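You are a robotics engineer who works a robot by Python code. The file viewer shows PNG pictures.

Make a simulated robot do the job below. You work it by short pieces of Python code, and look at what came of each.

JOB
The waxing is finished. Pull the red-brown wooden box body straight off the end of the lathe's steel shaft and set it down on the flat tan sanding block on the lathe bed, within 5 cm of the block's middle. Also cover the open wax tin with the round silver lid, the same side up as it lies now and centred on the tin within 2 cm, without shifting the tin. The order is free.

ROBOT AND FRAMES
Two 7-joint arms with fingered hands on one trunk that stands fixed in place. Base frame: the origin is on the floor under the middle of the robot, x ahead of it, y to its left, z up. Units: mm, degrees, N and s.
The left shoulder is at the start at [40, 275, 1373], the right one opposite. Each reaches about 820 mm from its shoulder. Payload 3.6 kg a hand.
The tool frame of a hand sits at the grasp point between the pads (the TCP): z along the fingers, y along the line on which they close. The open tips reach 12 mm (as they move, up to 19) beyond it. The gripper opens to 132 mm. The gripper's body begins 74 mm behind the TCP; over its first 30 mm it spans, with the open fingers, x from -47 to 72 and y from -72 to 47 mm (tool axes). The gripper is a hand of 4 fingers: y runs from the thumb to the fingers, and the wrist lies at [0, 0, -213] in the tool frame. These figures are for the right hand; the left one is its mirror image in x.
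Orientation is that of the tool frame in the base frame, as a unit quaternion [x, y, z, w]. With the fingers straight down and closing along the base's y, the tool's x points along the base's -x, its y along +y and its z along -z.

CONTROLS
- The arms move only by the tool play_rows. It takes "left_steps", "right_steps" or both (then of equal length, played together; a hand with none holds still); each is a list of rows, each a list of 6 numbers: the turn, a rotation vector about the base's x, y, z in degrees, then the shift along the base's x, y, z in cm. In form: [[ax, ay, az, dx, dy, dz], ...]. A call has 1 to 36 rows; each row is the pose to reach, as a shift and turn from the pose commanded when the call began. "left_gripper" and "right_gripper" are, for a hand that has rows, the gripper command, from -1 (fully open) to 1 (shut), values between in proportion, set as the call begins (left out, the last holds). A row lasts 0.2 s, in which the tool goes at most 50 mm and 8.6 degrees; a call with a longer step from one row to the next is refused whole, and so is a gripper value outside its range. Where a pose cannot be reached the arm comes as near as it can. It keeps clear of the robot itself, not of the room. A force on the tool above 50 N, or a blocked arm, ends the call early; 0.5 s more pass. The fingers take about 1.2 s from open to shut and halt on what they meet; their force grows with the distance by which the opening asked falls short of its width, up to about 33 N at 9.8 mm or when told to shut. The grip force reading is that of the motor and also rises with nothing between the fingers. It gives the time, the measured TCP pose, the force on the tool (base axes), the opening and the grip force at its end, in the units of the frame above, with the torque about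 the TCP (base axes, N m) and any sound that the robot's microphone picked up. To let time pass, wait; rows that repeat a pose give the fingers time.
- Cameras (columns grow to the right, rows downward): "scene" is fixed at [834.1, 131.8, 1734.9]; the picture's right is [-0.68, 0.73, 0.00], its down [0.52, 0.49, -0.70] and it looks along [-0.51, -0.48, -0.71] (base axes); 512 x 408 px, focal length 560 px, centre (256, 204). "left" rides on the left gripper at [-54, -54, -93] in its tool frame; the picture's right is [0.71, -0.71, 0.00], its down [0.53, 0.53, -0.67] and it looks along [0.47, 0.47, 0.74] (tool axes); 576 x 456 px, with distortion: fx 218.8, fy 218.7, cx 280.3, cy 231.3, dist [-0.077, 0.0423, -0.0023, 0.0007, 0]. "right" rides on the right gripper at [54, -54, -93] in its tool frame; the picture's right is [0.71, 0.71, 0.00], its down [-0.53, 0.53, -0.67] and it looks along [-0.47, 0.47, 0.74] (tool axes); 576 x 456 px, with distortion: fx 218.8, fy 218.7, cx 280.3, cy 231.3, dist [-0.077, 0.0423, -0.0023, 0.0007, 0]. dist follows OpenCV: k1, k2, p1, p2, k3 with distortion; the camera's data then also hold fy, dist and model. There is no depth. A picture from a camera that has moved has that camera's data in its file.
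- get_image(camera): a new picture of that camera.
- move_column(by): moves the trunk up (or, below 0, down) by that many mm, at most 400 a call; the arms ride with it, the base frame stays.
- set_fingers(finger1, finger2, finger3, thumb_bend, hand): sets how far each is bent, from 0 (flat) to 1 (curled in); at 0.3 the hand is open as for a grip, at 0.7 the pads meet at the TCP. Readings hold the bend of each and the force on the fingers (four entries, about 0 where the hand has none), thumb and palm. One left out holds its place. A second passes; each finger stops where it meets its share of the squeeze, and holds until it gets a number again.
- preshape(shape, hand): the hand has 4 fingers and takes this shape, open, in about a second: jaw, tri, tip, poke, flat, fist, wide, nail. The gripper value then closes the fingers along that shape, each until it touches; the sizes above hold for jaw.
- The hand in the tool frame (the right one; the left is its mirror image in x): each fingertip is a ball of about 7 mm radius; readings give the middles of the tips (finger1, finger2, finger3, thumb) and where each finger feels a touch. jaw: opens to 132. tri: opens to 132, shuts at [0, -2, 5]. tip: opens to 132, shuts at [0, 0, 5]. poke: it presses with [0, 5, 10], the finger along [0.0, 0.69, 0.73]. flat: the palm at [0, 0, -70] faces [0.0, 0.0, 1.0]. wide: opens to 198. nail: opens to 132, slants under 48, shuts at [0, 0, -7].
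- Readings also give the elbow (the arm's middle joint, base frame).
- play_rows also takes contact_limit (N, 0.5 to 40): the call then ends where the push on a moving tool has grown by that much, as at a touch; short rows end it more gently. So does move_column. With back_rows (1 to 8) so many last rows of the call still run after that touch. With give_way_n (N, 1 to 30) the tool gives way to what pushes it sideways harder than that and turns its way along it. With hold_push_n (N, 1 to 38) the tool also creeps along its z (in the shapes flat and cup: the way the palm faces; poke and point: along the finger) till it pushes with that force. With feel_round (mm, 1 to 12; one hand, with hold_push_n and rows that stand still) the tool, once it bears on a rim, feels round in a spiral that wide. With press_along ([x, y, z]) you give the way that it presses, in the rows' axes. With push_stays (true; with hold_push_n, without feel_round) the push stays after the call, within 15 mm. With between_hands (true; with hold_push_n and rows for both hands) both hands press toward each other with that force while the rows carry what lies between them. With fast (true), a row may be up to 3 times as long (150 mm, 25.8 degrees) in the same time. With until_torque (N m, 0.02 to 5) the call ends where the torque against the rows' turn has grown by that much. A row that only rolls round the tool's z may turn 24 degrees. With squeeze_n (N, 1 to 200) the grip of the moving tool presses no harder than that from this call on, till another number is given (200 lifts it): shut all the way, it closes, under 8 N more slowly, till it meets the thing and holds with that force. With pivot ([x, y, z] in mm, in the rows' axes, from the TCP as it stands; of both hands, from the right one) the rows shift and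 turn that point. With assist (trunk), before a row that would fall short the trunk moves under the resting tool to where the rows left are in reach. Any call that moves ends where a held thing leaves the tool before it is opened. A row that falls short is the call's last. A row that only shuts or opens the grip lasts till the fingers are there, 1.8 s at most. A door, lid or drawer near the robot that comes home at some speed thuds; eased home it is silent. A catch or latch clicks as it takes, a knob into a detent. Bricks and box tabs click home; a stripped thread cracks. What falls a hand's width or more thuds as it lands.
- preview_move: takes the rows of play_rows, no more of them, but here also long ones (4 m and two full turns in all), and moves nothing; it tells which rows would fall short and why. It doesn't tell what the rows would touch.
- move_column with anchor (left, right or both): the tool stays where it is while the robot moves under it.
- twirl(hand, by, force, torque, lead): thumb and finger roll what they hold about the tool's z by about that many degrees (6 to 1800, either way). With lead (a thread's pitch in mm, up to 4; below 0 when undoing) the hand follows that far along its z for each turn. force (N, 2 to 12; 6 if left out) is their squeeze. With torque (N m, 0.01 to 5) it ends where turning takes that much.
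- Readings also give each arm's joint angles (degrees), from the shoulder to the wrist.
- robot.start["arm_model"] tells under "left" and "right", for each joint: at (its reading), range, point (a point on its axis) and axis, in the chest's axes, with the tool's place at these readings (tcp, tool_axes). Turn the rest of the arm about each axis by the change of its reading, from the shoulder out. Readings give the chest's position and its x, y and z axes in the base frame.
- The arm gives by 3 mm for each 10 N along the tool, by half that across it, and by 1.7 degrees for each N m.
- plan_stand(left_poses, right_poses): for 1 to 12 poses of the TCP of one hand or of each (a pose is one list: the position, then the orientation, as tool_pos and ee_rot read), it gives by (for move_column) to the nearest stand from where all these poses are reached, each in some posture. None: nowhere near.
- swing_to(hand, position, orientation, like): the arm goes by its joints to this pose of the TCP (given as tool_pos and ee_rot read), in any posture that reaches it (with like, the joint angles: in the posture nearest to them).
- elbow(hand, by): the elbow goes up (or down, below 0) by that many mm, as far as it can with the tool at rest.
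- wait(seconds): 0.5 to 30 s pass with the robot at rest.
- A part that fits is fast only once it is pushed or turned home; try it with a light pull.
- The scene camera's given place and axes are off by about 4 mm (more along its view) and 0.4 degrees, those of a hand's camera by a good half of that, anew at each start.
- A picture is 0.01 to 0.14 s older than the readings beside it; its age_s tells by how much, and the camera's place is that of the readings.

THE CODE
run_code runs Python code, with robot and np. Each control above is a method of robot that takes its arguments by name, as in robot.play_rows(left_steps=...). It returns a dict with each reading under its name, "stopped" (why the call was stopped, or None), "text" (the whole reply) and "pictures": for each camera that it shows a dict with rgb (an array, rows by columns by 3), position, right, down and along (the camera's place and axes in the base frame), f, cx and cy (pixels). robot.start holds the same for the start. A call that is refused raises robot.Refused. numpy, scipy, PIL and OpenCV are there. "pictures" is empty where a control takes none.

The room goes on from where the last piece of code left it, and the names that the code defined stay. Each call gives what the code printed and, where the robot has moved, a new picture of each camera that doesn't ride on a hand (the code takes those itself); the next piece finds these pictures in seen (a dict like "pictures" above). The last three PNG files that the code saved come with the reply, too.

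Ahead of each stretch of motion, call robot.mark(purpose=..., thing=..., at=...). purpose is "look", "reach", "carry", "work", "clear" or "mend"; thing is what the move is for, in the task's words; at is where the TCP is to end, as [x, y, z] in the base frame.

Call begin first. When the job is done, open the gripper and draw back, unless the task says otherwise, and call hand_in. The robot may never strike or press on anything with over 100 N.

Request:
begin()

```text
The code runs in /workdir/runs/start0.
t: 0.0
left_tool_pos: [417.5, -34.3, 1242.3]
left_ee_rot: [0.0, 1.0, 0.0, 0.0]
left_contact_force: [0.5, 1.2, -0.7]
left_wrist_torque: [-0.02, 0.03, -0.02]
left_finger_gap: 132.1
left_grasp_force: 0.1
left_shape: jaw
left_bend: [0.3, 0.3, 0.3, 0.3]
left_finger forces: [0.0, 0.0, 0.1, 0.0, 0.0, 0.1]
left_fingertips: [[-73.1, -0.3, 5.6], [0.4, 72.6, 4.1], [72.7, 0.1, 5.0], [-0.6, -72.9, 4.8]]
left_joint angles: [104.5, 21.3, -76.5, 80.7, -74.6, 89.4, -9.5]
left_elbow: [339.4, 243.5, 1453.0]
right_tool_pos: [336.1, -394.1, 1305.9]
right_ee_rot: [0.001, 1.0, 0.0, 0.001]
right_contact_force: [0.5, 0.6, -0.6]
right_wrist_torque: [0.0, 0.0, 0.0]
right_finger_gap: 131.8
right_grasp_force: 0.0
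right_shape: jaw
right_bend: [0.3, 0.3, 0.3, 0.3]
right_finger forces: [0.0, 0.0, 0.1, 0.0, 0.0, 0.1]
right_fingertips: [[72.1, 0.3, 4.4], [-0.7, 72.2, 5.4], [-71.8, 0.2, 4.4], [0.1, -72.8, 5.6]]
right_joint angles: [-15.9, 129.0, 27.2, 113.3, -52.1, 81.6, 120.6]
right_elbow: [74.6, -519.3, 1546.2]
trunk travel left (down, up): [-625.0, 51.0]
chest position: [0.5, 0.7, 1349.0]
chest axes: [[1.0, 0.0, -0.0015], [0.0, 1.0, 0.0001], [0.0015, -0.0001, 1.0]]
at 0 s; pictures: scene
```

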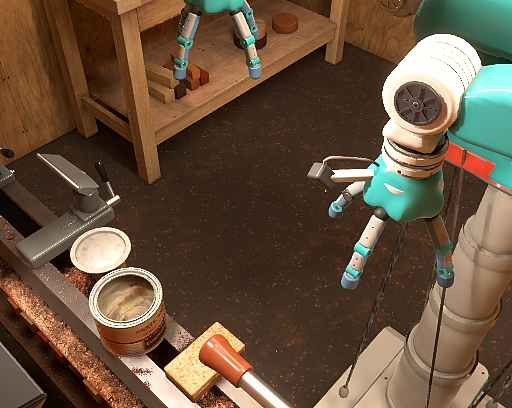

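```python
from PIL import Image
import cv2
print(robot.start.keys())
P0={}
for c in ['scene','left','right']:
    r=robot.get_image(camera=c)
    p=r['pictures'][c]; P0[c]=p
    print(c,{k:v for k,v in p.items() if k!='rgb'})
    im=Image.fromarray(p['rgb']); im.resize((im.width*2,im.height*2),Image.LANCZOS).save(f'{c}0.png')
print(robot.start['arm_model'])
```

```text
dict_keys(['stopped', 'text', 't', 'left_tool_pos', 'left_ee_rot', 'left_contact_force', 'left_wrist_torque', 'left_finger_gap', 'left_grasp_force', 'left_shape', 'left_bend', 'left_finger forces', 'left_fingertips', 'left_joint angles', 'left_elbow', 'right_tool_pos', 'right_ee_rot', 'right_contact_force', 'right_wrist_torque', 'right_finger_gap', 'right_grasp_force', 'right_shape', 'right_bend', 'right_finger forces', 'right_fingertips', 'right_joint angles', 'right_elbow', 'trunk travel left (down, up)', 'chest position', 'chest axes', 'pictures', 'arm_model'])
scene {'position': array([ 834.1,  131.8, 1734.9]), 'right': array([-0.6808,  0.7325,  0.    ]), 'down': array([ 0.523 ,  0.4861, -0.7002]), 'along': array([-0.5129, -0.4767, -0.714 ]), 'f': 560.5, 'cx': 256.0, 'cy': 204.0, 'age_s': 0.044}
left {'position': array([ 470.5,  -89.9, 1336.9]), 'right': array([-7.071e-01, -7.071e-01,  4.000e-04]), 'down': array([-0.526 ,  0.5264,  0.6681]), 'along': array([-0.4726,  0.4721, -0.7442]), 'f': 218.8, 'cx': 280.3, 'cy': 231.3, 'fy': 218.7, 'dist': array([-0.077 ,  0.0423, -0.0023,  0.0007,  0.    ]), 'model': 'radial', 'age_s': 0.016}
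right {'position': array([ 281.9, -448. , 1400. ]), 'right': array([-0.7058,  0.7084,  0.0014]), 'down': array([0.5277, 0.5244, 0.6683]), 'along': array([ 0.4727,  0.4724, -0.744 ]), 'f': 218.8, 'cx': 280.3, 'cy': 231.3, 'fy': 218.7, 'dist': array([-0.077 ,  0.0423, -0.0023,  0.0007,  0.    ]), 'model': 'radial', 'age_s': 0.015}
{'left': {'at': [104.53, 21.33, -76.46, 80.68, -74.64, 89.4, -9.52], 'range': [[-66.0, 170.0], [-23.0, 147.0], [-147.0, 147.0], [2.0, 144.0], [-164.0, 164.0], [-115.0, 115.0], [-172.0, 172.0]], 'point': [[19.0, 214.7, 1.5], [38.4, 275.3, 25.5], [128.8, 274.8, 50.0], [339.9, 244.6, 105.5], [382.9, 158.3, 112.3], [415.2, -34.8, 110.3], [415.3, -34.8, 55.3]], 'axis': [[0.0002, -0.9554, -0.2955], [-0.2516, -0.286, 0.9246], [-0.9653, 0.0049, -0.2612], [0.2611, 0.0538, -0.9638], [-0.1654, 0.9862, 0.0102], [0.9862, 0.1654, 0.0016], [-0.0016, 0.0, 1.0]], 'slides': [False, False, False, False, False, False, False], 'tcp': [415.6, -34.8, -102.6], 'tool_axes': [[-1.0, 0.0, -0.0016], [0.0, 1.0, 0.0], [0.0016, 0.0, -1.0]]}, 'right': {'at': [-15.91, 129.02, 27.22, 113.26, -52.13, 81.57, 120.62], 'range': [[-66.0, 170.0], [-23.0, 147.0], [-147.0, 147.0], [2.0, 144.0], [-164.0, 164.0], [-115.0, 115.0], [-172.0, 172.0]], 'point': [[19.0, -214.5, 1.5], [13.5, -282.3, 2.3], [23.0, -355.4, 59.9], [73.5, -519.9, 197.6], [165.9, -492.0, 202.0], [332.9, -393.6, 173.8], [333.0, -393.6, 118.8]], 'axis': [[-0.0002, -0.9553, 0.2956], [-0.9619, 0.081, 0.2612], [0.1015, -0.7811, 0.6161], [-0.2142, 0.5876, 0.7803], [0.8524, 0.5025, -0.1444], [-0.508, 0.8614, -0.0013], [0.0026, 0.0, -1.0]], 'slides': [False, False, False, False, False, False, False], 'tcp': [333.4, -393.6, -39.1], 'tool_axes': [[-1.0, 0.0015, -0.0026], [0.0015, 1.0, 0.0], [0.0026, 0.0, -1.0]]}}
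at 0 s; pictures: scene0.png, left0.png, right0.png
```

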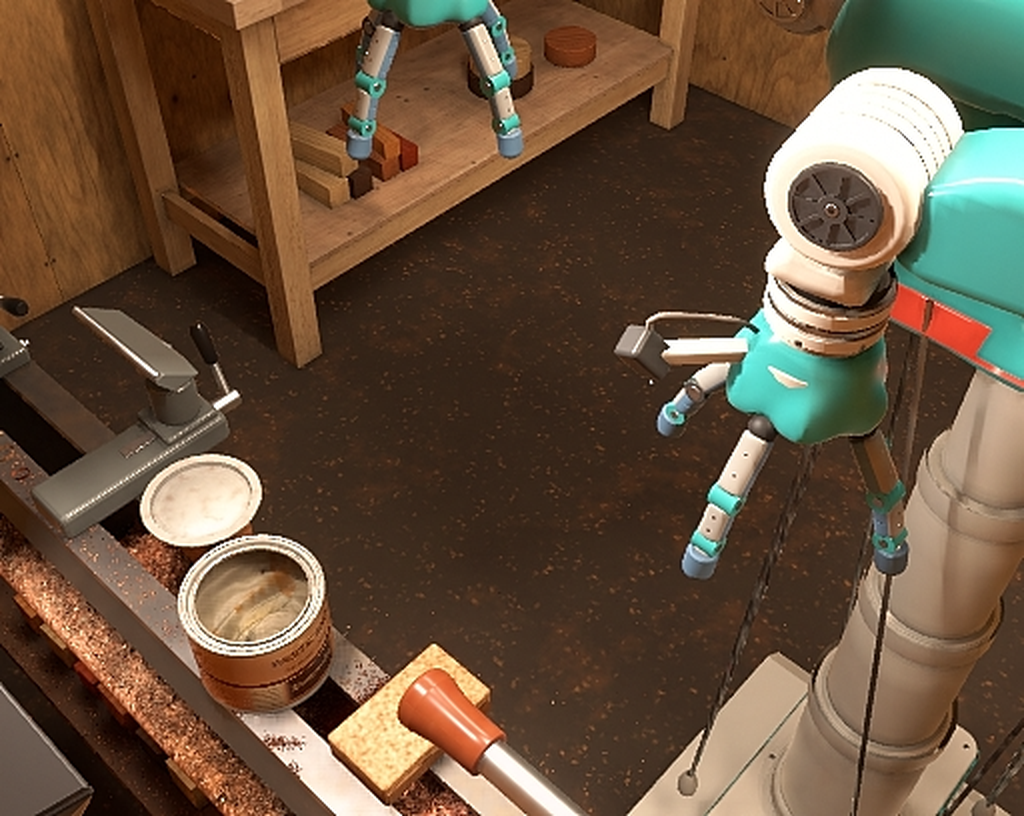

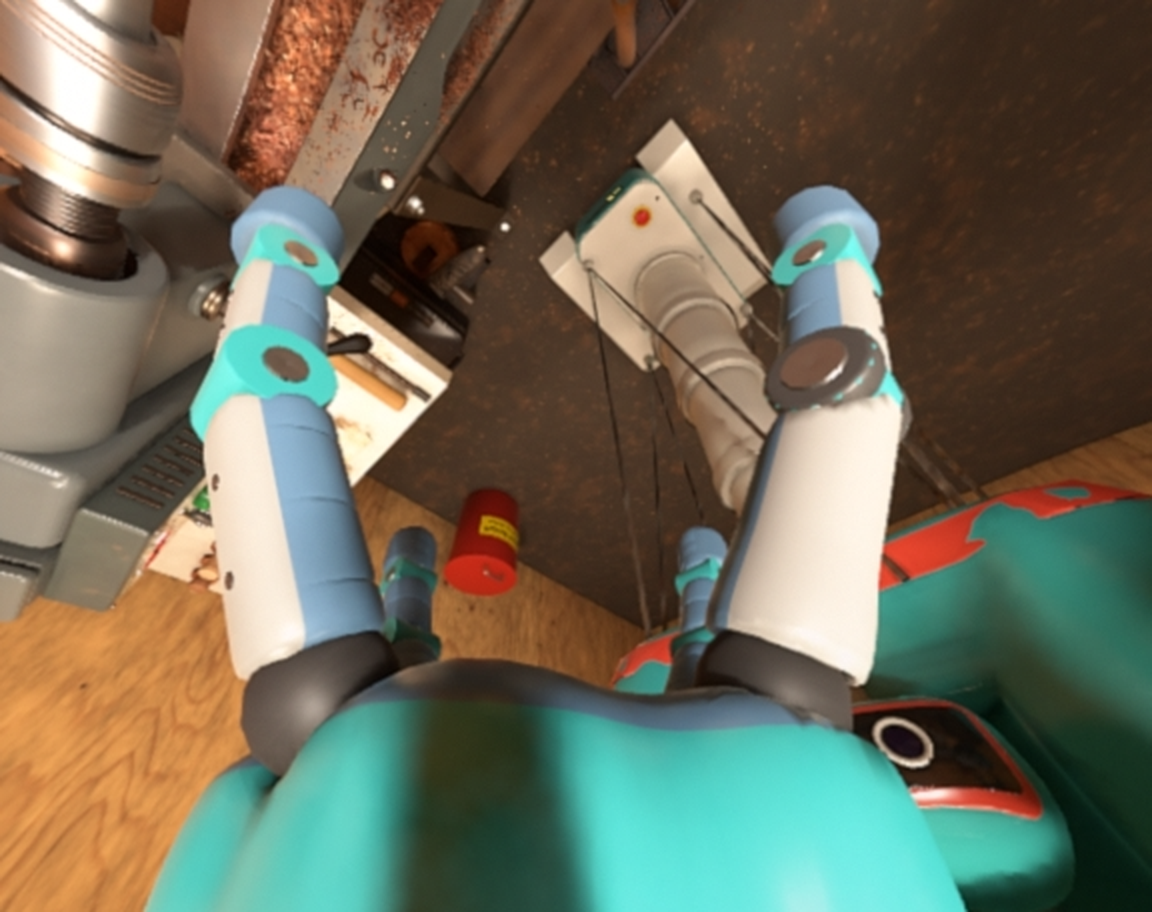

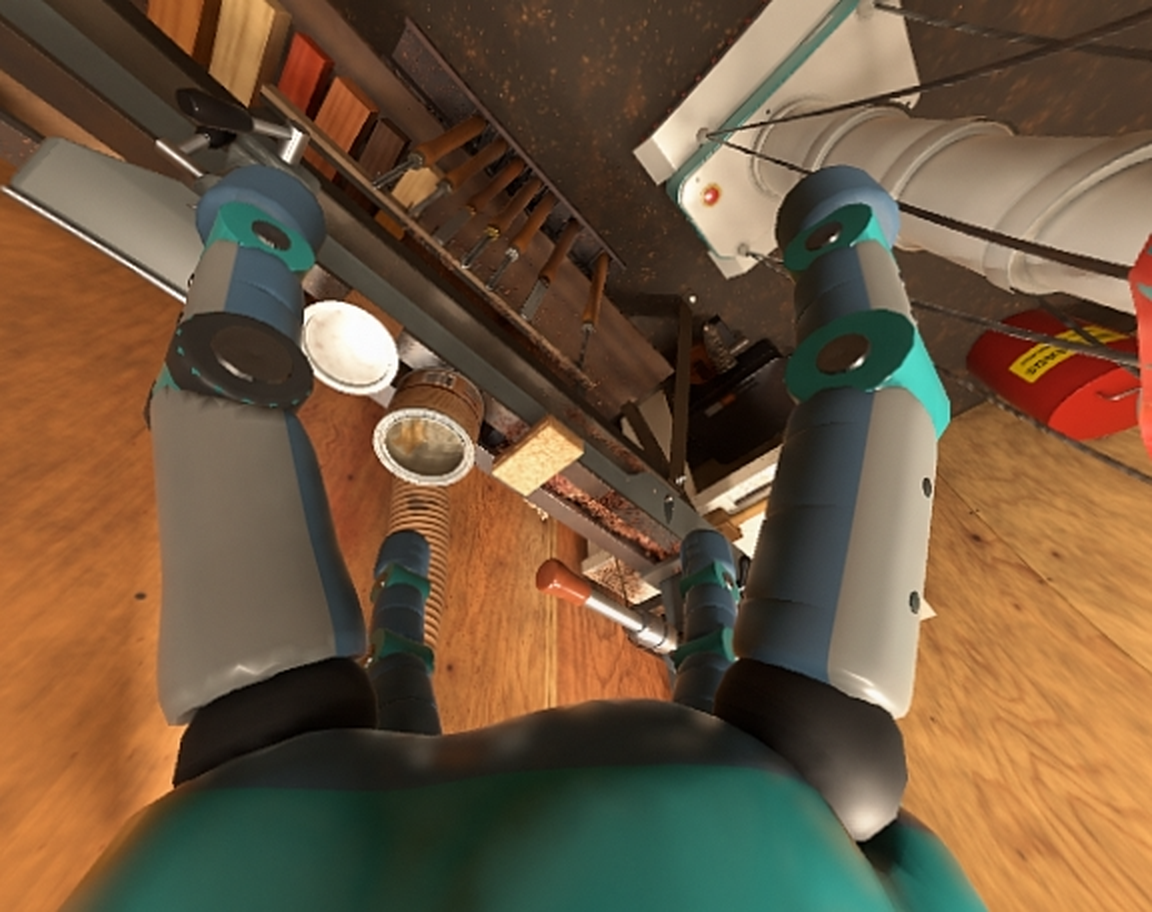

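```python
from PIL import ImageDraw
from scipy.spatial.transform import Rotation as Rot
from scipy.optimize import least_squares
def crop(p,box,s,name,grid=10):
    im=Image.fromarray(p['rgb']).crop(box)
    im=im.resize((im.width*s,im.height*s),Image.BICUBIC)
    d=ImageDraw.Draw(im)
    if grid:
        for x in range((box[0]//grid+1)*grid,box[2],grid):
            X=(x-box[0]+.5)*s; d.line([(X,0),(X,8)],fill=(0,255,0)); d.text((X+2,8),str(x),fill=(0,255,0))
        for y in range((box[1]//grid+1)*grid,box[3],grid):
            Y=(y-box[1]+.5)*s; d.line([(0,Y),(8,Y)],fill=(0,255,0)); d.text((10,Y-4),str(y),fill=(0,255,0))
    im.save(name); return im
def Kd(p):
    K=np.array([[p['f'],0,p['cx']],[0,p.get('fy',p['f']),p['cy']],[0,0,1.]])
    return K,np.array(p.get('dist',np.zeros(5)),float)
def Rc(p): return np.stack([p['right'],p['down'],p['along']],1)
def ray(p,uv):
    K,d=Kd(p)
    n=cv2.undistortPointsIter(np.array([[uv]],float),K,d,None,None,(3,100,1e-9))[0,0]
    v=Rc(p)@np.array([n[0],n[1],1]); return v/np.linalg.norm(v)
def proj(p,X):
    K,d=Kd(p); X=np.atleast_2d(np.array(X,float))
    c=(X-p['position'])@Rc(p)
    return cv2.projectPoints(c,np.zeros(3),np.zeros(3),K,d)[0][:,0]
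def tri(obs):
    A=np.zeros((3,3));b=np.zeros(3)
    for p,uv in obs:
        v=ray(p,uv);M=np.eye(3)-np.outer(v,v);A+=M;b+=M@p['position']
    X=np.linalg.solve(A,b)
    return X,[np.round(proj(p,X)[0]-uv,1) for p,uv in obs]
def onz(p,uv,z):
    v=ray(p,uv); return p['position']+v*(z-p['position'][2])/v[2]
crop(P0['scene'],(50,210,190,370),7,'a.png')
crop(P0['scene'],(150,305,310,408),7,'b.png')
crop(P0['right'],(135,135,355,340),5,'c.png')
```

```text
at 0 s; pictures: a.png, b.png, c.png
```

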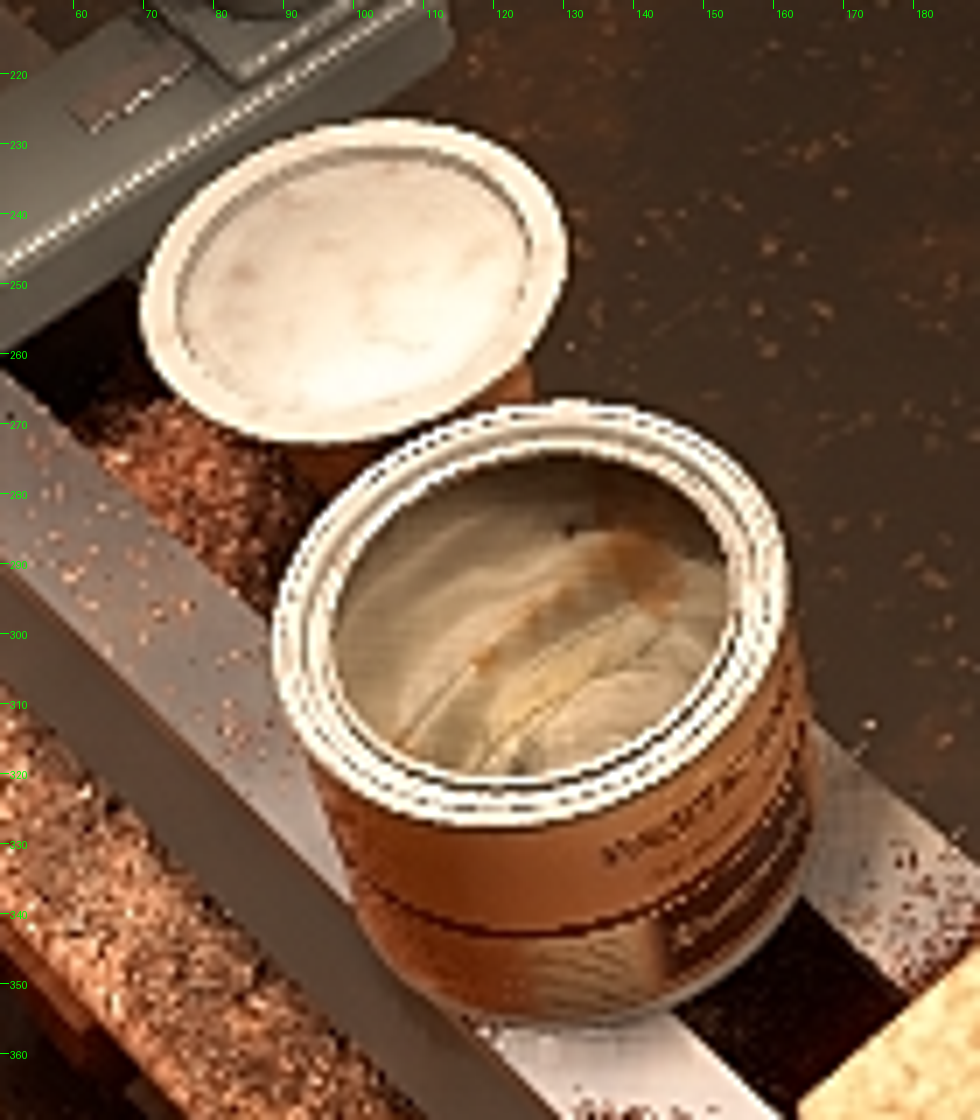

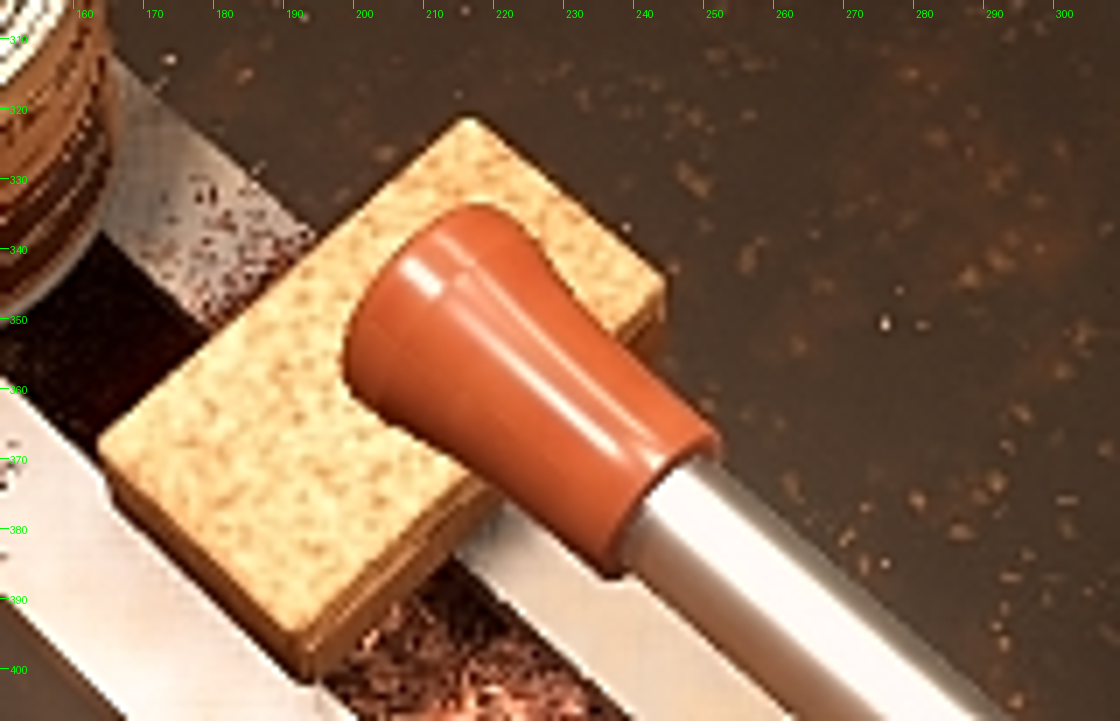

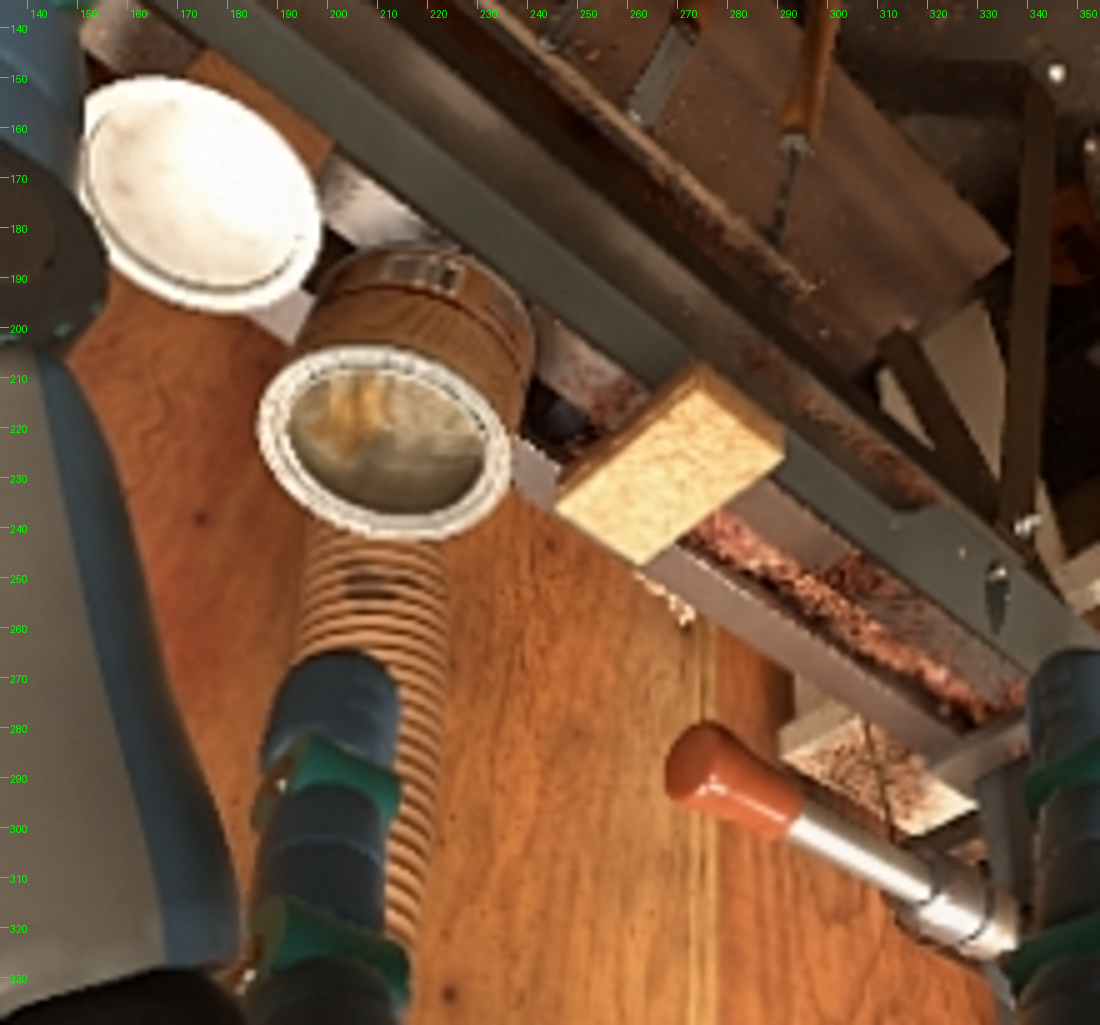

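```python
S,Rr=P0['scene'],P0['right']
sa=lambda x,y:np.array([50+x/7,210+y/7]); sb=lambda x,y:np.array([150+x/7,305+y/7]); rc=lambda x,y:np.array([135+x/5-.5,135+y/5-.5])
for n,a,b in [('A',(470,117),(697,387)),('B',(667,280),(785,455)),('C',(300,632),(640,565)),('D',(97,442),(555,510)),('boxend',(430,290),(697,755)),('boxmouth',(662,505),(790,812))]:
    print(n,*tri([(S,sb(*a)),(Rr,rc(*b))]))
def fitcirc(obs,x0,tilt=False):
    def res(x):
        n=np.array([x[4],x[5],1]) if tilt else np.array([0,0,1.])
        out=[]
        for p,pts in obs:
            for uv in pts:
                v=ray(p,uv);t=((x[:3]-p['position'])@n)/(v@n);X=p['position']+v*t
                out.append(np.linalg.norm(X-x[:3])-x[3])
        return out
    r=least_squares(res,list(x0)+([0,0] if tilt else []));return r.x.round(2),np.round(r.fun,1)
lidS=[sa(*q) for q in [(140,305),(175,222),(270,145),(390,118),(500,150),(568,250),(530,350),(430,420),(320,444),(200,412)]]
lidR=[rc(*q) for q in [(85,105),(155,76),(240,98),(300,160),(322,225),(295,288),(225,311),(150,292)]]
tinS=[sa(*q) for q in [(272,640),(310,530),(420,435),(570,400),(700,440),(788,570),(750,695),(640,790),(500,828),(350,780)]]
tinR=[rc(*q) for q in [(258,425),(290,365),(360,345),(450,372),(512,455),(480,520),(415,540),(310,505)]]
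print('lid',fitcirc([(S,lidS),(Rr,lidR)],[550,-400,1000,50]))
print('lid',fitcirc([(S,lidS),(Rr,lidR)],[550,-400,1000,50],True))
print('tin',fitcirc([(S,tinS),(Rr,tinR)],[550,-300,1000,50]))
print('tin',fitcirc([(S,tinS),(Rr,tinR)],[550,-300,1000,50],True))
```

```text
A [ 518.88796779 -238.5610749   979.20164821] [array([ 2.7, -0.1]), array([-1.7,  0.1])]
B [ 518.30380801 -177.92358508  979.59908674] [array([ 2.9, -0.3]), array([-1.7,  0. ])]
C [ 627.95634011 -176.68242713  981.17065169] [array([2.5, 0. ]), array([-1.3,  0.1])]
D [ 628.45646922 -237.23675257  982.07965139] [array([2.9, 0.3]), array([-1.6,  0.1])]
boxend [ 602.07595763 -154.99234868 1107.07240654] [array([ 3.1, -0. ]), array([-1.7,  0.1])]
boxmouth [ 603.10535301  -93.46996699 1110.40305585] [array([ 5. , -0.5]), array([-2.4,  0. ])]
lid (array([ 569.93, -460.16, 1019.21,   50.36]), array([ 2.7,  2.3,  2.2,  0.2, -3.8, -4. , -3.2, -2.2, -0.6,  0.8, -5.7,
       -0.8,  3.8,  4. ,  4.4,  2.6, -0.3, -2.3]))
lid (array([ 5.4955e+02, -4.1523e+02,  9.9488e+02,  6.0910e+01, -1.0000e-01,
        4.8000e-01]), array([ 39.9,  39.2,  32.4,  21. ,   4.1, -23.9, -46.4, -26.3,  -0.5,
        24.8,  34. ,  23.2,  -0.3, -34.2, -53.2, -17.4,   6. ,  18.9]))
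tin (array([ 605.83, -341.59, 1038.43,   54.72]), array([ 3.2,  3.5,  2.8,  0.4, -3.5, -3.7, -3.2, -1.5,  0.6,  0.7, -4.4,
       -2.6,  0.5,  2.6,  4.7,  3.1,  1.1, -4.5]))
tin (array([ 5.7503e+02, -3.0414e+02,  9.9022e+02,  6.7460e+01, -3.8000e-01,
        4.0000e-01]), array([ 50.4,  48.8,  41. ,  29. ,  11.4, -23.2, -52.5, -26.4,   7.2,
        35.4,  42.7,  31.9,   6.9, -37.4, -28.1,  10.1,  24.5,  35.4]))
at 0 s; pictures: none, as the robot has not moved
```

```python
crop(S,(0,135,140,290),7,'a.png')
crop(Rr,(0,30,210,210),5,'b.png')
crop(S,(300,160,470,310),6,'c.png')
print(onz(Rr,rc(205,52),960),onz(Rr,rc(333,143),960),onz(Rr,rc(697,362),960))
def quat(R): return list(np.round(Rot.from_matrix(R).as_quat(),5))
Rdown=np.diag([-1.,1,-1])
Rz=lambda a:Rot.from_euler('z',a,degrees=True).as_matrix()
Rx=lambda a:Rot.from_euler('x',a,degrees=True).as_matrix()
Ry=lambda a:Rot.from_euler('y',a,degrees=True).as_matrix()
for yaw in [0,28,45,-45]:
    Rh=Rx(90)@Rz(yaw)@Rdown
    print(yaw,Rh[:,2].round(2),'cam',(Rh@[54,-54,-93]).round())
    r=robot.plan_stand(right_poses=[[570,-460,1020]+quat(Rz(28)@Rdown),[606,-342,1045]+quat(Rz(28)@Rdown),[603,-130,1110]+quat(Rh),[603,-210,1110]+quat(Rh),[573,-207,1020]+quat(Rz(yaw)@Rdown)])
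    print(r['text'])
```

```text
[ 544.80269935 -485.59041842  960.        ] [ 542.20975663 -426.68344587  960.        ] [ 515.42379251 -236.69246658  960.        ]
0 [ 0.  1. -0.] cam [-54. -93. -54.]
by: None
28 [ 0.  1. -0.] cam [-22. -93. -73.]
by: None
45 [ 0.  1. -0.] cam [  0. -93. -76.]
by: None
-45 [ 0.  1. -0.] cam [-76. -93.   0.]
by: None
at 0 s; pictures: scene, a.png, b.png, c.png
```

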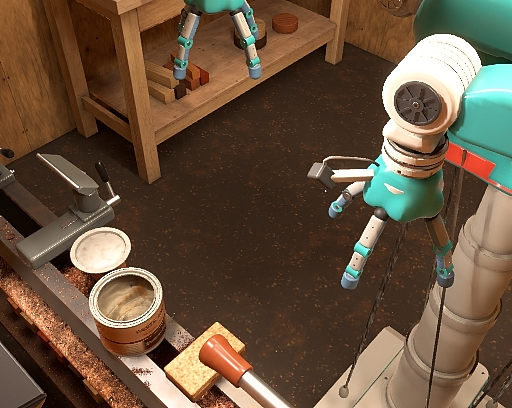

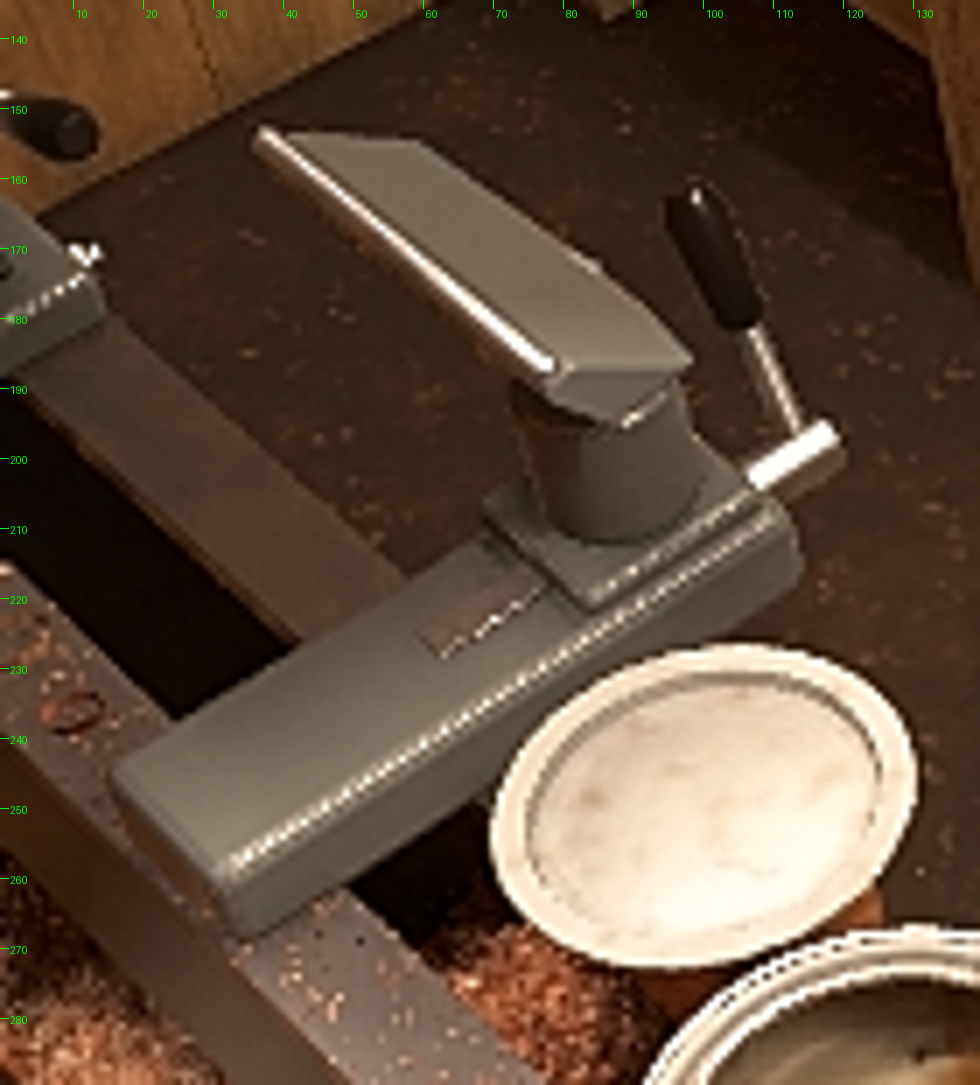

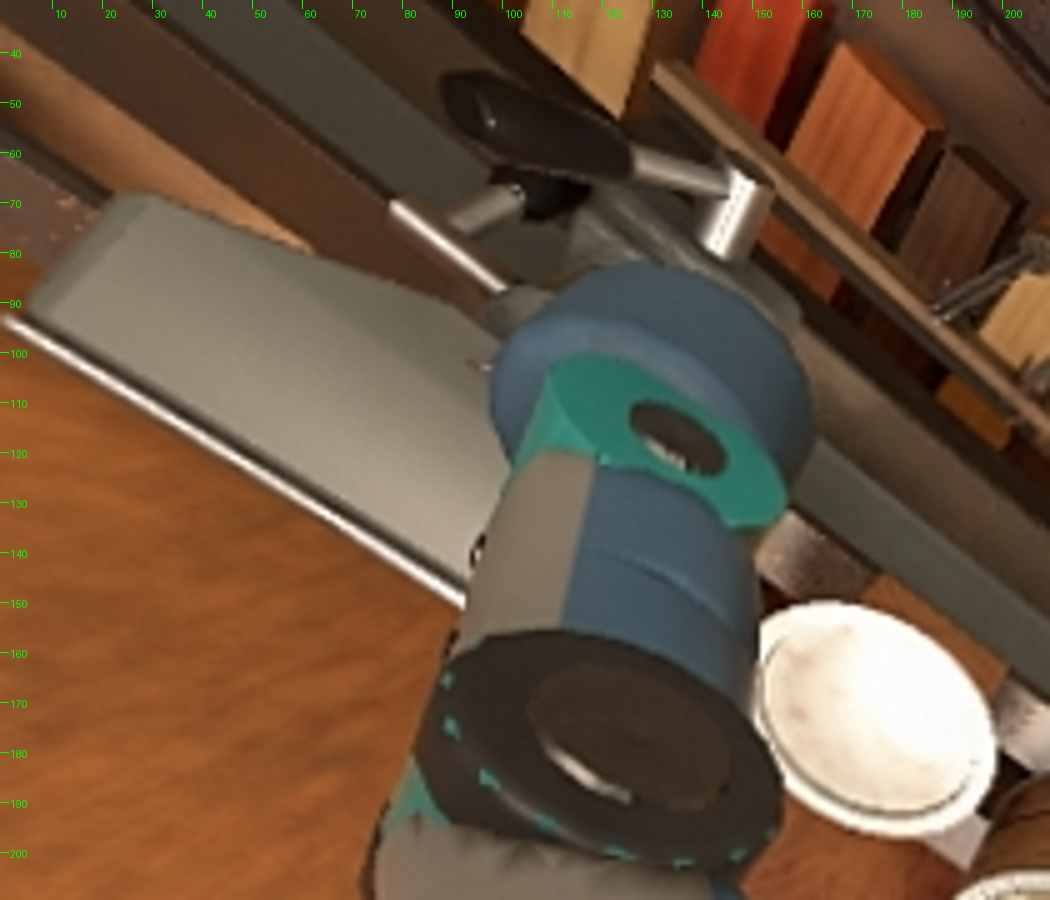

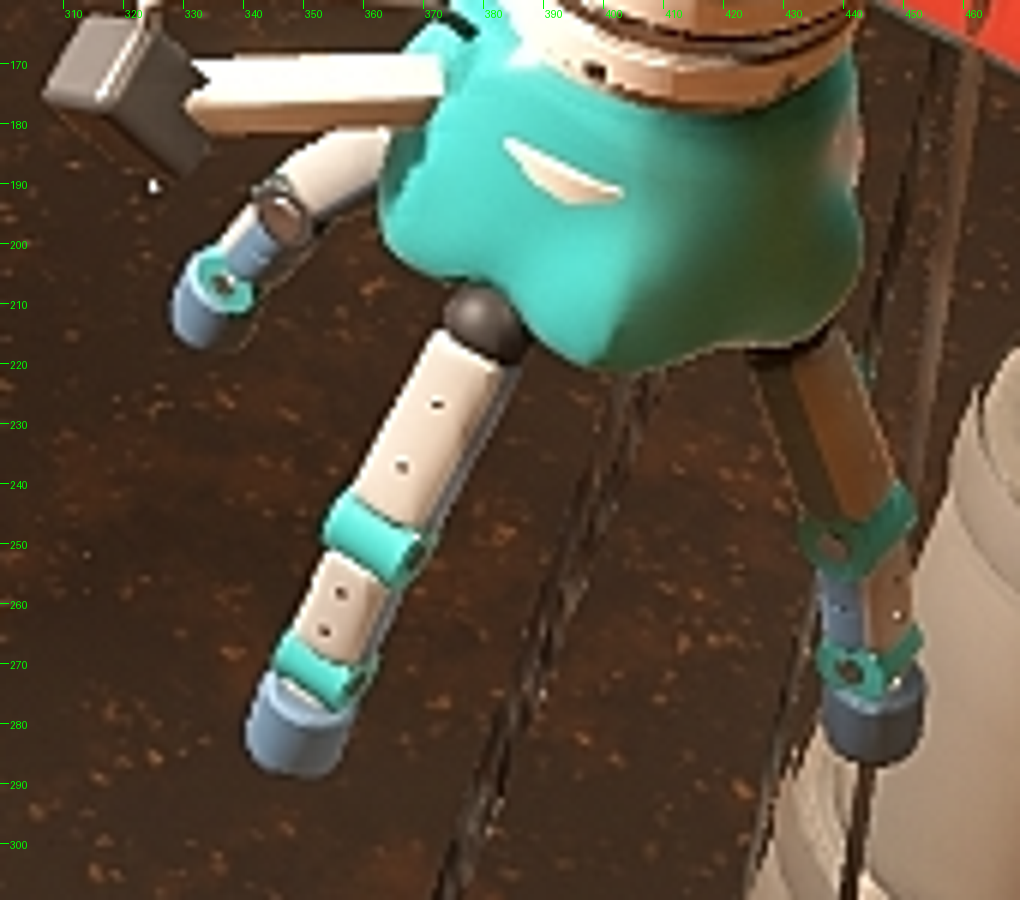

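```python
ta=lambda x,y:np.array([x/7,135+y/7]); tb=lambda x,y:np.array([x/5-.5,30+y/5-.5])
print('rest far end',tri([(S,ta(263,133)),(Rr,tb(5,320))]))
print('lever top',tri([(S,ta(697,195)),(Rr,tb(465,95))]))
print('lever hub',tri([(S,ta(825,440)),(Rr,tb(750,185))]))
print('rest near end',onz(S,ta(556,375),1105), 'banjo',onz(S,ta(250,935),960),onz(S,ta(803,570),960),onz(S,ta(228,865),988))
for n,p in [('lid',[570,-460,1020]+quat(Rz(28)@Rdown)),('tin',[606,-342,1045]+quat(Rz(28)@Rdown)),('block',[573,-207,1020]+quat(Rdown))]+[(f'box{yaw},{y}',[603,y,1110]+quat(Rx(90)@Rz(yaw)@Rdown)) for yaw in (0,-90,-135,180) for y in (-130,-210)]:
    print(n,robot.plan_stand(right_poses=[p])['text'])
AM=robot.start['arm_model']['right']
def fk(q,AM=AM):
    R=np.eye(3);t=np.zeros(3);pts=[]
    for i in range(7):
        a=np.array(AM['axis'][i]);a=a/np.linalg.norm(a);p=np.array(AM['point'][i])
        pts.append(R@p+t)
        Ri=Rot.from_rotvec(a*np.radians(q[i]-AM['at'][i])).as_matrix()
        t=R@(p-Ri@p)+t;R=R@Ri
    return R@np.array(AM['tcp'])+t,R@np.array(AM['tool_axes']).T,pts
print(fk(AM['at'])[:2])
q=np.array(AM['at']);q[3]=2
p,R,pts=fk(q);print([x.round() for x in pts],np.linalg.norm(pts[5]-pts[1]))
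```

```text
rest far end (array([ 549.64417094, -641.83281856, 1104.88868734]), [array([1.7, 1.4]), array([-6.1, -1.2])])
lever top (array([ 457.67703941, -610.78355342, 1045.24556355]), [array([1.3, 0.7]), array([-2.9, -0.7])])
lever hub (array([ 454.03659382, -577.98155128,  972.68022807]), [array([2.3, 0.9]), array([-3.3, -0.4])])
rest near end [ 550.46301064 -521.77392678 1105.        ] banjo [ 653.6203802  -559.15996475  960.        ] [ 483.9012466  -559.22558537  960.        ] [ 652.09850718 -557.03347958  988.        ]
lid by: None
tin by: None
block by: -100.0
box0,-130 by: None
box0,-210 by: None
box-90,-130 by: None
box-90,-210 by: None
box-135,-130 by: None
box-135,-210 by: None
box180,-130 by: None
box180,-210 by: None
(array([ 333.4, -393.6,  -39.1]), array([[-1.    ,  0.0015,  0.0026],
       [ 0.0015,  1.    ,  0.    ],
       [-0.0026,  0.    , -1.    ]]))
[array([  19., -214.,    2.]), array([  14., -282.,    2.]), array([  23., -355.,   60.]), array([  74., -520.,  198.]), array([  58., -598.,  252.]), array([  84., -750.,  374.]), array([ 127., -773.,  348.])] 600.9545071282671
at 0 s; pictures: scene
```

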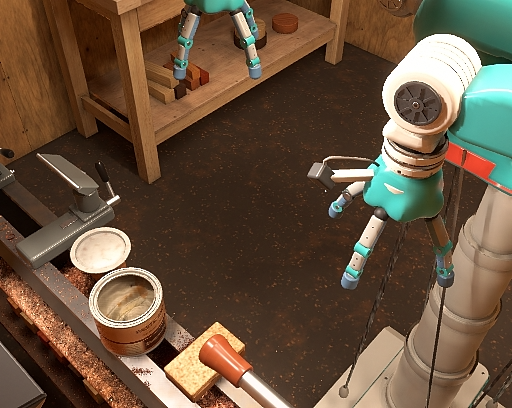

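```python
CH=np.array([0.5,0.7,1349.]);CR=np.array(robot.start['chest axes']).T
def ik(p,R,dz=0,AM=AM,q0=None,n=12,seed=0):
    lo,hi=np.array(AM['range']).T;rng=np.random.default_rng(seed);out=[]
    pc=CR.T@(np.array(p)-CH-[0,0,dz]);Rcc=CR.T@R
    def res(q):
        a,b,_=fk(q,AM);return np.r_[a-pc,Rot.from_matrix(b@Rcc.T).as_rotvec()*300]
    for k in range(n):
        s=np.array(q0,float) if (q0 is not None and k==0) else rng.uniform(lo,hi)
        r=least_squares(res,np.clip(s,lo+2.1,hi-2.1),bounds=(lo+2,hi-2),max_nfev=60)
        out.append((round(float(np.linalg.norm(r.fun)),1),r.x.round()))
    out.sort(key=lambda x:x[0]);return out
for n,p,R in [('lid',[570,-460,1020],Rz(28)@Rdown),('tin',[606,-342,1045],Rz(28)@Rdown),('box',[603,-130,1110],Rx(90)@Rz(180)@Rdown)]:
    for dz in (0,-100,-200):
        print(n,dz,ik(p,R,dz,n=4)[:2])
st=robot.start
def rel(p,R,hand='right',s=None):
    s=s or st
    R0=Rot.from_quat(s[hand+'_ee_rot']).as_matrix()
    return list(np.degrees(Rot.from_matrix(R@R0.T).as_rotvec()))+list((np.array(p)-s[hand+'_tool_pos'])/10)
for p in ([570,-460,1150],[570,-460,1020],[606,-342,1045]):
    print(robot.preview_move(right_steps=[rel(p,Rz(28)@Rdown)])['text'])
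```

```text
lid 0 [(0.0, array([  88.,   45., -140.,   44.,  -29.,   56.,   54.])), (1.7, array([  88.,   19.,  145.,   43., -119.,  -64., -157.]))]
lid -100 [(0.0, array([ 100.,   52., -140.,   53.,  -34.,   62.,   58.])), (1.3, array([  92.,   11.,  115.,   54.,  -94.,  -83., -165.]))]
lid -200 [(2.1, array([ 102.,   14.,  116.,   53., -103.,  -90., -164.])), (5.1, array([ 110.,   20.,  138.,   55., -124.,  -79., -161.]))]
tin 0 [(16.2, array([  85.,   27., -140.,   21.,  -24.,   71.,   60.])), (16.5, array([  95.,    1.,  134.,   54., -105.,  -67., -152.]))]
tin -100 [(1.1, array([ 105.,   37., -145.,   48.,  -24.,   66.,   65.])), (8.9, array([ 105.,    5.,  137.,   54., -115.,  -74., -150.]))]
tin -200 [(5.7, array([ 106.,    5.,  115.,   49., -101.,  -93., -150.])), (7.1, array([ 114.,   11.,  141.,   49., -125.,  -82., -146.]))]
box 0 [(15.7, array([ 69.,  12., 137.,  11., -31., -99.,  63.])), (15.8, array([  67.,   21., -110.,   11.,   36.,   90., -117.]))]
box -100 [(0.2, array([  87.,    9.,  145.,   36.,  -41., -111.,   62.])), (10.7, array([  75.,   20., -145.,    4.,   71.,   97., -107.]))]
box -200 [(0.0, array([  95.,   41., -125.,   49.,   49.,   80., -115.])), (0.0, array([  88.,   45., -103.,   49.,   30.,   75., -108.]))]
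right hand would fall short: row 1 (row 1: joint 1, 2 at its end (1 is at the shoulder); short by 103.0 mm and 10.0 degrees; another posture of the arm reaches the last pose; with assist the robot looks for a place from which the rows are in reach)
right fingertips at the last pose, as now bent (base frame): [[505.0, -493.0, 1147.0], [535.0, -396.0, 1147.0], [632.0, -426.0, 1147.0], [603.0, -524.0, 1147.0]]
right hand would fall short: row 1 (row 1: joint 1, 2 at its end (1 is at the shoulder); short by 170.0 mm and 13.0 degrees; another posture of the arm reaches the last pose; with assist the robot looks for a place from which the rows are in reach)
right fingertips at the last pose, as now bent (base frame): [[505.0, -493.0, 1017.0], [535.0, -396.0, 1017.0], [632.0, -426.0, 1017.0], [603.0, -524.0, 1017.0]]
right hand would fall short: row 1 (row 1: joint 1, 2 at its end (1 is at the shoulder); short by 202.0 mm and 15.0 degrees; another posture of the arm reaches the last pose; with assist the robot looks for a place from which the rows are in reach)
right fingertips at the last pose, as now bent (base frame): [[541.0, -375.0, 1042.0], [571.0, -278.0, 1042.0], [668.0, -308.0, 1042.0], [639.0, -406.0, 1042.0]]
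at 0 s; pictures: scene
```

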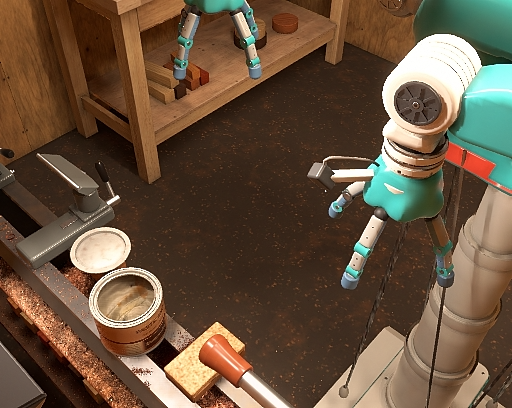

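```python
for q4 in (2,10,20,30,40,50,60,80):
    q=np.array(AM['at']);q[3]=q4
    p,R,pts=fk(q);print(q4,round(np.linalg.norm(pts[5]-pts[1]),1),end='; ')
print()
def ikq3(p,R,dz,q3,q0,AM=AM):
    lo,hi=np.array(AM['range']).T
    pc=CR.T@(np.array(p)-CH-[0,0,dz]);Rcc=CR.T@R
    idx=[0,1,3,4,5,6]
    def full(x):
        q=np.zeros(7);q[idx]=x;q[2]=q3;return q
    def res(x):
        a,b,_=fk(full(x),AM);return np.r_[a-pc,Rot.from_matrix(b@Rcc.T).as_rotvec()*300]
    r=least_squares(res,np.clip(np.array(q0,float)[idx],lo[idx]+1.1,hi[idx]-1.1),bounds=(lo[idx]+1,hi[idx]-1),max_nfev=80)
    q=full(r.x);return round(float(np.linalg.norm(r.fun)),1),q.round(),(CR@fk(q,AM)[2][3]+CH+[0,0,dz]).round()
for n,p,R in [('lid',[570,-460,1020],Rz(28)@Rdown),('tin',[606,-342,1045],Rz(28)@Rdown),('block',[573,-207,1020],Rdown)]:
    for dz in (-50,-150):
        for q3 in (-130,-100,-70,-40):
            print(n,dz,ikq3(p,R,dz,q3,[90,50,q3,45,-60,70,50]))
for p in ([570,-460,1020],[606,-342,1045]):
  for yaw in (0,28,-62,118):
    print(p,yaw,robot.plan_stand(right_poses=[list(p)+[float(v) for v in quat(Rz(yaw)@Rdown)]])['text'])
```

```text
2 601.0; 10 602.8; 20 601.0; 30 594.7; 40 583.8; 50 568.5; 60 548.9; 80 497.3; 
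lid -50 (0.0, array([  91.,   52., -130.,   50.,  -42.,   61.,   60.]), array([ 309., -432., 1355.]))
lid -50 (0.0, array([  80.,   56., -100.,   51.,  -68.,   70.,   67.]), array([ 294., -459., 1321.]))
lid -50 (0.0, array([ 68.,  56., -70.,  50., -90.,  81.,  70.]), array([ 284., -469., 1278.]))
lid -50 (0.0, array([  58.,   49.,  -40.,   50., -113.,   92.,   67.]), array([ 281., -460., 1232.]))
lid -150 (0.0, array([ 102.,   57., -130.,   53.,  -44.,   70.,   62.]), array([ 292., -438., 1311.]))
lid -150 (0.0, array([  90.,   61., -100.,   54.,  -67.,   80.,   68.]), array([ 283., -465., 1273.]))
lid -150 (0.0, array([ 77.,  60., -70.,  54., -87.,  90.,  71.]), array([ 281., -476., 1229.]))
lid -150 (0.0, array([  66.,   54.,  -40.,   53., -110.,  102.,   69.]), array([ 285., -468., 1181.]))
tin -50 (0.0, array([  96.,   39., -130.,   47.,  -40.,   64.,   71.]), array([ 337., -364., 1363.]))
tin -50 (0.0, array([  86.,   44., -100.,   47.,  -68.,   74.,   78.]), array([ 330., -393., 1328.]))
tin -50 (0.0, array([ 75.,  43., -70.,  47., -93.,  85.,  80.]), array([ 324., -403., 1285.]))
tin -50 (0.0, array([  66.,   37.,  -40.,   47., -118.,   96.,   77.]), array([ 321., -391., 1240.]))
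tin -150 (0.0, array([ 106.,   43., -130.,   48.,  -39.,   74.,   71.]), array([ 324., -366., 1317.]))
tin -150 (0.0, array([  96.,   48., -100.,   48.,  -65.,   83.,   78.]), array([ 323., -396., 1282.]))
tin -150 (0.0, array([ 84.,  47., -70.,  48., -89.,  94.,  80.]), array([ 324., -406., 1238.]))
tin -150 (0.0, array([  75.,   40.,  -40.,   48., -115.,  106.,   78.]), array([ 329., -394., 1192.]))
block -50 (0.0, array([ 102.,   30., -130.,   61.,  -43.,   55.,  119.]), array([ 345., -309., 1380.]))
block -50 (0.0, array([  88.,   37., -100.,   62.,  -73.,   69.,  128.]), array([ 343., -354., 1329.]))
block -50 (0.0, array([ 74.,  35., -70.,  62., -97.,  84., 130.]), array([ 335., -368., 1265.]))
block -50 (0.0, array([  62.,   27.,  -40.,   61., -123.,  100.,  124.]), array([ 322., -347., 1200.]))
block -150 (0.0, array([ 112.,   35., -130.,   64.,  -39.,   64.,  118.]), array([ 327., -315., 1341.]))
block -150 (0.0, array([  98.,   41., -100.,   65.,  -67.,   77.,  128.]), array([ 334., -360., 1289.]))
block -150 (0.0, array([ 84.,  40., -70.,  65., -90.,  92., 131.]), array([ 337., -374., 1223.]))
block -150 (0.0, array([  71.,   31.,  -40.,   64., -116.,  108.,  127.]), array([ 337., -354., 1155.]))
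[570, -460, 1020] 0 by: None
[570, -460, 1020] 28 by: None
[570, -460, 1020] -62 by: None
[570, -460, 1020] 118 by: None
[606, -342, 1045] 0 by: None
[606, -342, 1045] 28 by: None
[606, -342, 1045] -62 by: None
[606, -342, 1045] 118 by: None
at 0 s; pictures: scene
```

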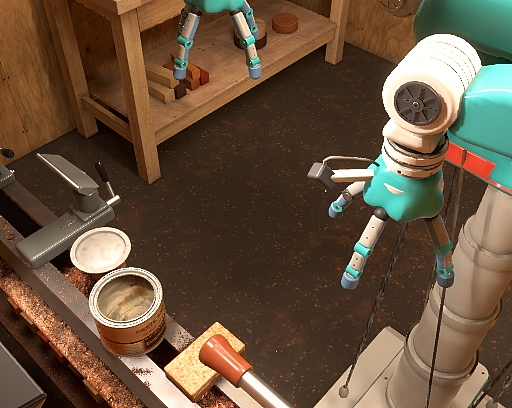

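```python
for dz in (-150,-200,-250):
  for n,p,R,q0 in [('lid',[570,-460,1015],Rz(-60)@Rdown,[90,50,0,45,-60,70,150]),('tinhover',[606,-342,1090],Rz(-50)@Rdown,[90,50,0,45,-60,70,150]),('pre',[603,-215,1110],Rx(90)@Rz(-45)@Rdown,[90,45,0,45,30,75,117]),('box',[603,-130,1110],Rx(90)@Rz(-45)@Rdown,[90,45,0,45,30,75,117]),('block',[573,-207,1020],Rdown,[90,50,0,45,-60,70,130])]:
    print(dz,n,ikq3(p,R,dz,-100,q0))
e,qh,el=ikq3([560,-450,1340],Rz(-60)@Rdown,0,-100,[90,50,0,45,-60,70,150]);print(e,qh,el)
qs=np.array(AM['at'])
for s in np.linspace(0,1,11):
    p,R,pts=fk(qs+(qh-qs)*s);print(round(s,1),(p+CH).round(),R[:,2].round(2),(pts[3]+CH).round())
for p in ([570,460,1020],[606,342,1045],[606,342,1090]):
    print(robot.preview_move(left_steps=[rel(p,Rz(50)@Rdown,'left')])['text'])
sc=lambda x,y:np.array([300+x/6,160+y/6])
for q in [(620,372),(380,215),(860,260),(450,280)]:
    X=onz(S,sc(*q),1242+76);print(q,(X-[417.5,-34.3,0]).round())
# left fingertips against their pixels
for t in ([490.5,-34.3,1237],[417.5,38.5,1237],[417.5,-107,1237]): print((proj(S,t)[0]-[300,160])*6)
```

```text
-150 lid (0.0, array([  90.,   61., -100.,   54.,  -67.,   79.,  156.]), array([ 284., -465., 1271.]))
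-150 tinhover (0.0, array([  99.,   47., -100.,   45.,  -64.,   88.,  154.]), array([ 320., -389., 1302.]))
-150 pre (0.0, array([  78.,   43., -100.,   32.,   25.,   90.,  117.]), array([ 325., -402., 1186.]))
-150 box (0.0, array([  82.,   41., -100.,   44.,   27.,   76.,  114.]), array([ 332., -388., 1200.]))
-150 block (0.0, array([  98.,   41., -100.,   65.,  -67.,   77.,  128.]), array([ 334., -360., 1289.]))
-200 lid (0.0, array([  94.,   62., -100.,   52.,  -66.,   85.,  156.]), array([ 281., -462., 1243.]))
-200 tinhover (0.0, array([ 104.,   46., -100.,   39.,  -63.,   94.,  152.]), array([ 320., -374., 1270.]))
-200 pre (0.0, array([  83.,   48., -100.,   38.,   25.,   87.,  121.]), array([ 320., -416., 1170.]))
-200 box (0.0, array([  86.,   45., -100.,   49.,   27.,   74.,  118.]), array([ 328., -398., 1181.]))
-200 block (0.0, array([ 103.,   42., -100.,   63.,  -64.,   81.,  127.]), array([ 327., -357., 1265.]))
-250 lid (0.0, array([  99.,   61., -100.,   48.,  -66.,   91.,  154.]), array([ 281., -453., 1213.]))
-250 tinhover (0.0, array([ 107.,   40., -100.,   25.,  -63.,  102.,  145.]), array([ 325., -342., 1232.]))
-250 pre (0.0, array([  88.,   50., -100.,   40.,   25.,   86.,  125.]), array([ 316., -420., 1148.]))
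-250 box (0.0, array([  91.,   47., -100.,   51.,   27.,   73.,  122.]), array([ 324., -401., 1159.]))
-250 block (0.0, array([ 108.,   42., -100.,   60.,  -61.,   86.,  125.]), array([ 321., -350., 1238.]))
0.0 [ 107.   61. -100.   44.  -65.   99.  153.] [ 277. -439. 1495.]
0.0 [ 334. -393. 1310.] [ 0.  0. -1.] [  74. -519. 1547.]
0.1 [ 349. -446. 1326.] [ 0.09  0.09 -0.99] [  52. -542. 1521.]
0.2 [ 361. -490. 1324.] [ 0.15  0.18 -0.97] [  44. -562. 1489.]
0.3 [ 375. -520. 1309.] [ 0.18  0.27 -0.94] [  53. -576. 1456.]
0.4 [ 396. -533. 1285.] [ 0.18  0.35 -0.92] [  75. -582. 1426.]
0.5 [ 423. -529. 1261.] [ 0.14  0.41 -0.9 ] [ 109. -580. 1406.]
0.6 [ 454. -514. 1245.] [ 0.09  0.43 -0.9 ] [ 150. -569. 1398.]
0.7 [ 485. -494. 1241.] [ 0.03  0.4  -0.92] [ 192. -548. 1404.]
0.8 [ 514. -474. 1254.] [-0.01  0.32 -0.95] [ 230. -519. 1424.]
0.9 [ 540. -460. 1287.] [-0.02  0.18 -0.98] [ 259. -482. 1456.]
1.0 [ 560. -452. 1345.] [ 0.01  0.01 -1.  ] [ 274. -441. 1497.]
every row is in reach
left fingertips at the last pose, as now bent (base frame): [[616.0, 515.0, 1017.0], [513.0, 506.0, 1017.0], [522.0, 403.0, 1017.0], [625.0, 412.0, 1017.0]]
every row is in reach
left fingertips at the last pose, as now bent (base frame): [[652.0, 397.0, 1042.0], [549.0, 388.0, 1042.0], [558.0, 285.0, 1042.0], [661.0, 294.0, 1042.0]]
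every row is in reach
left fingertips at the last pose, as now bent (base frame): [[652.0, 397.0, 1087.0], [549.0, 388.0, 1087.0], [558.0, 285.0, 1087.0], [661.0, 294.0, 1087.0]]
(620, 372) [  34.   14. 1318.]
(380, 215) [  31.  -37. 1318.]
(860, 260) [ -17.   30. 1318.]
(450, 280) [  36.  -19. 1318.]
[353.94785232 749.45065435]
[915.79691202 731.98958716]
[271.217152   336.21769337]
at 0 s; pictures: scene
```

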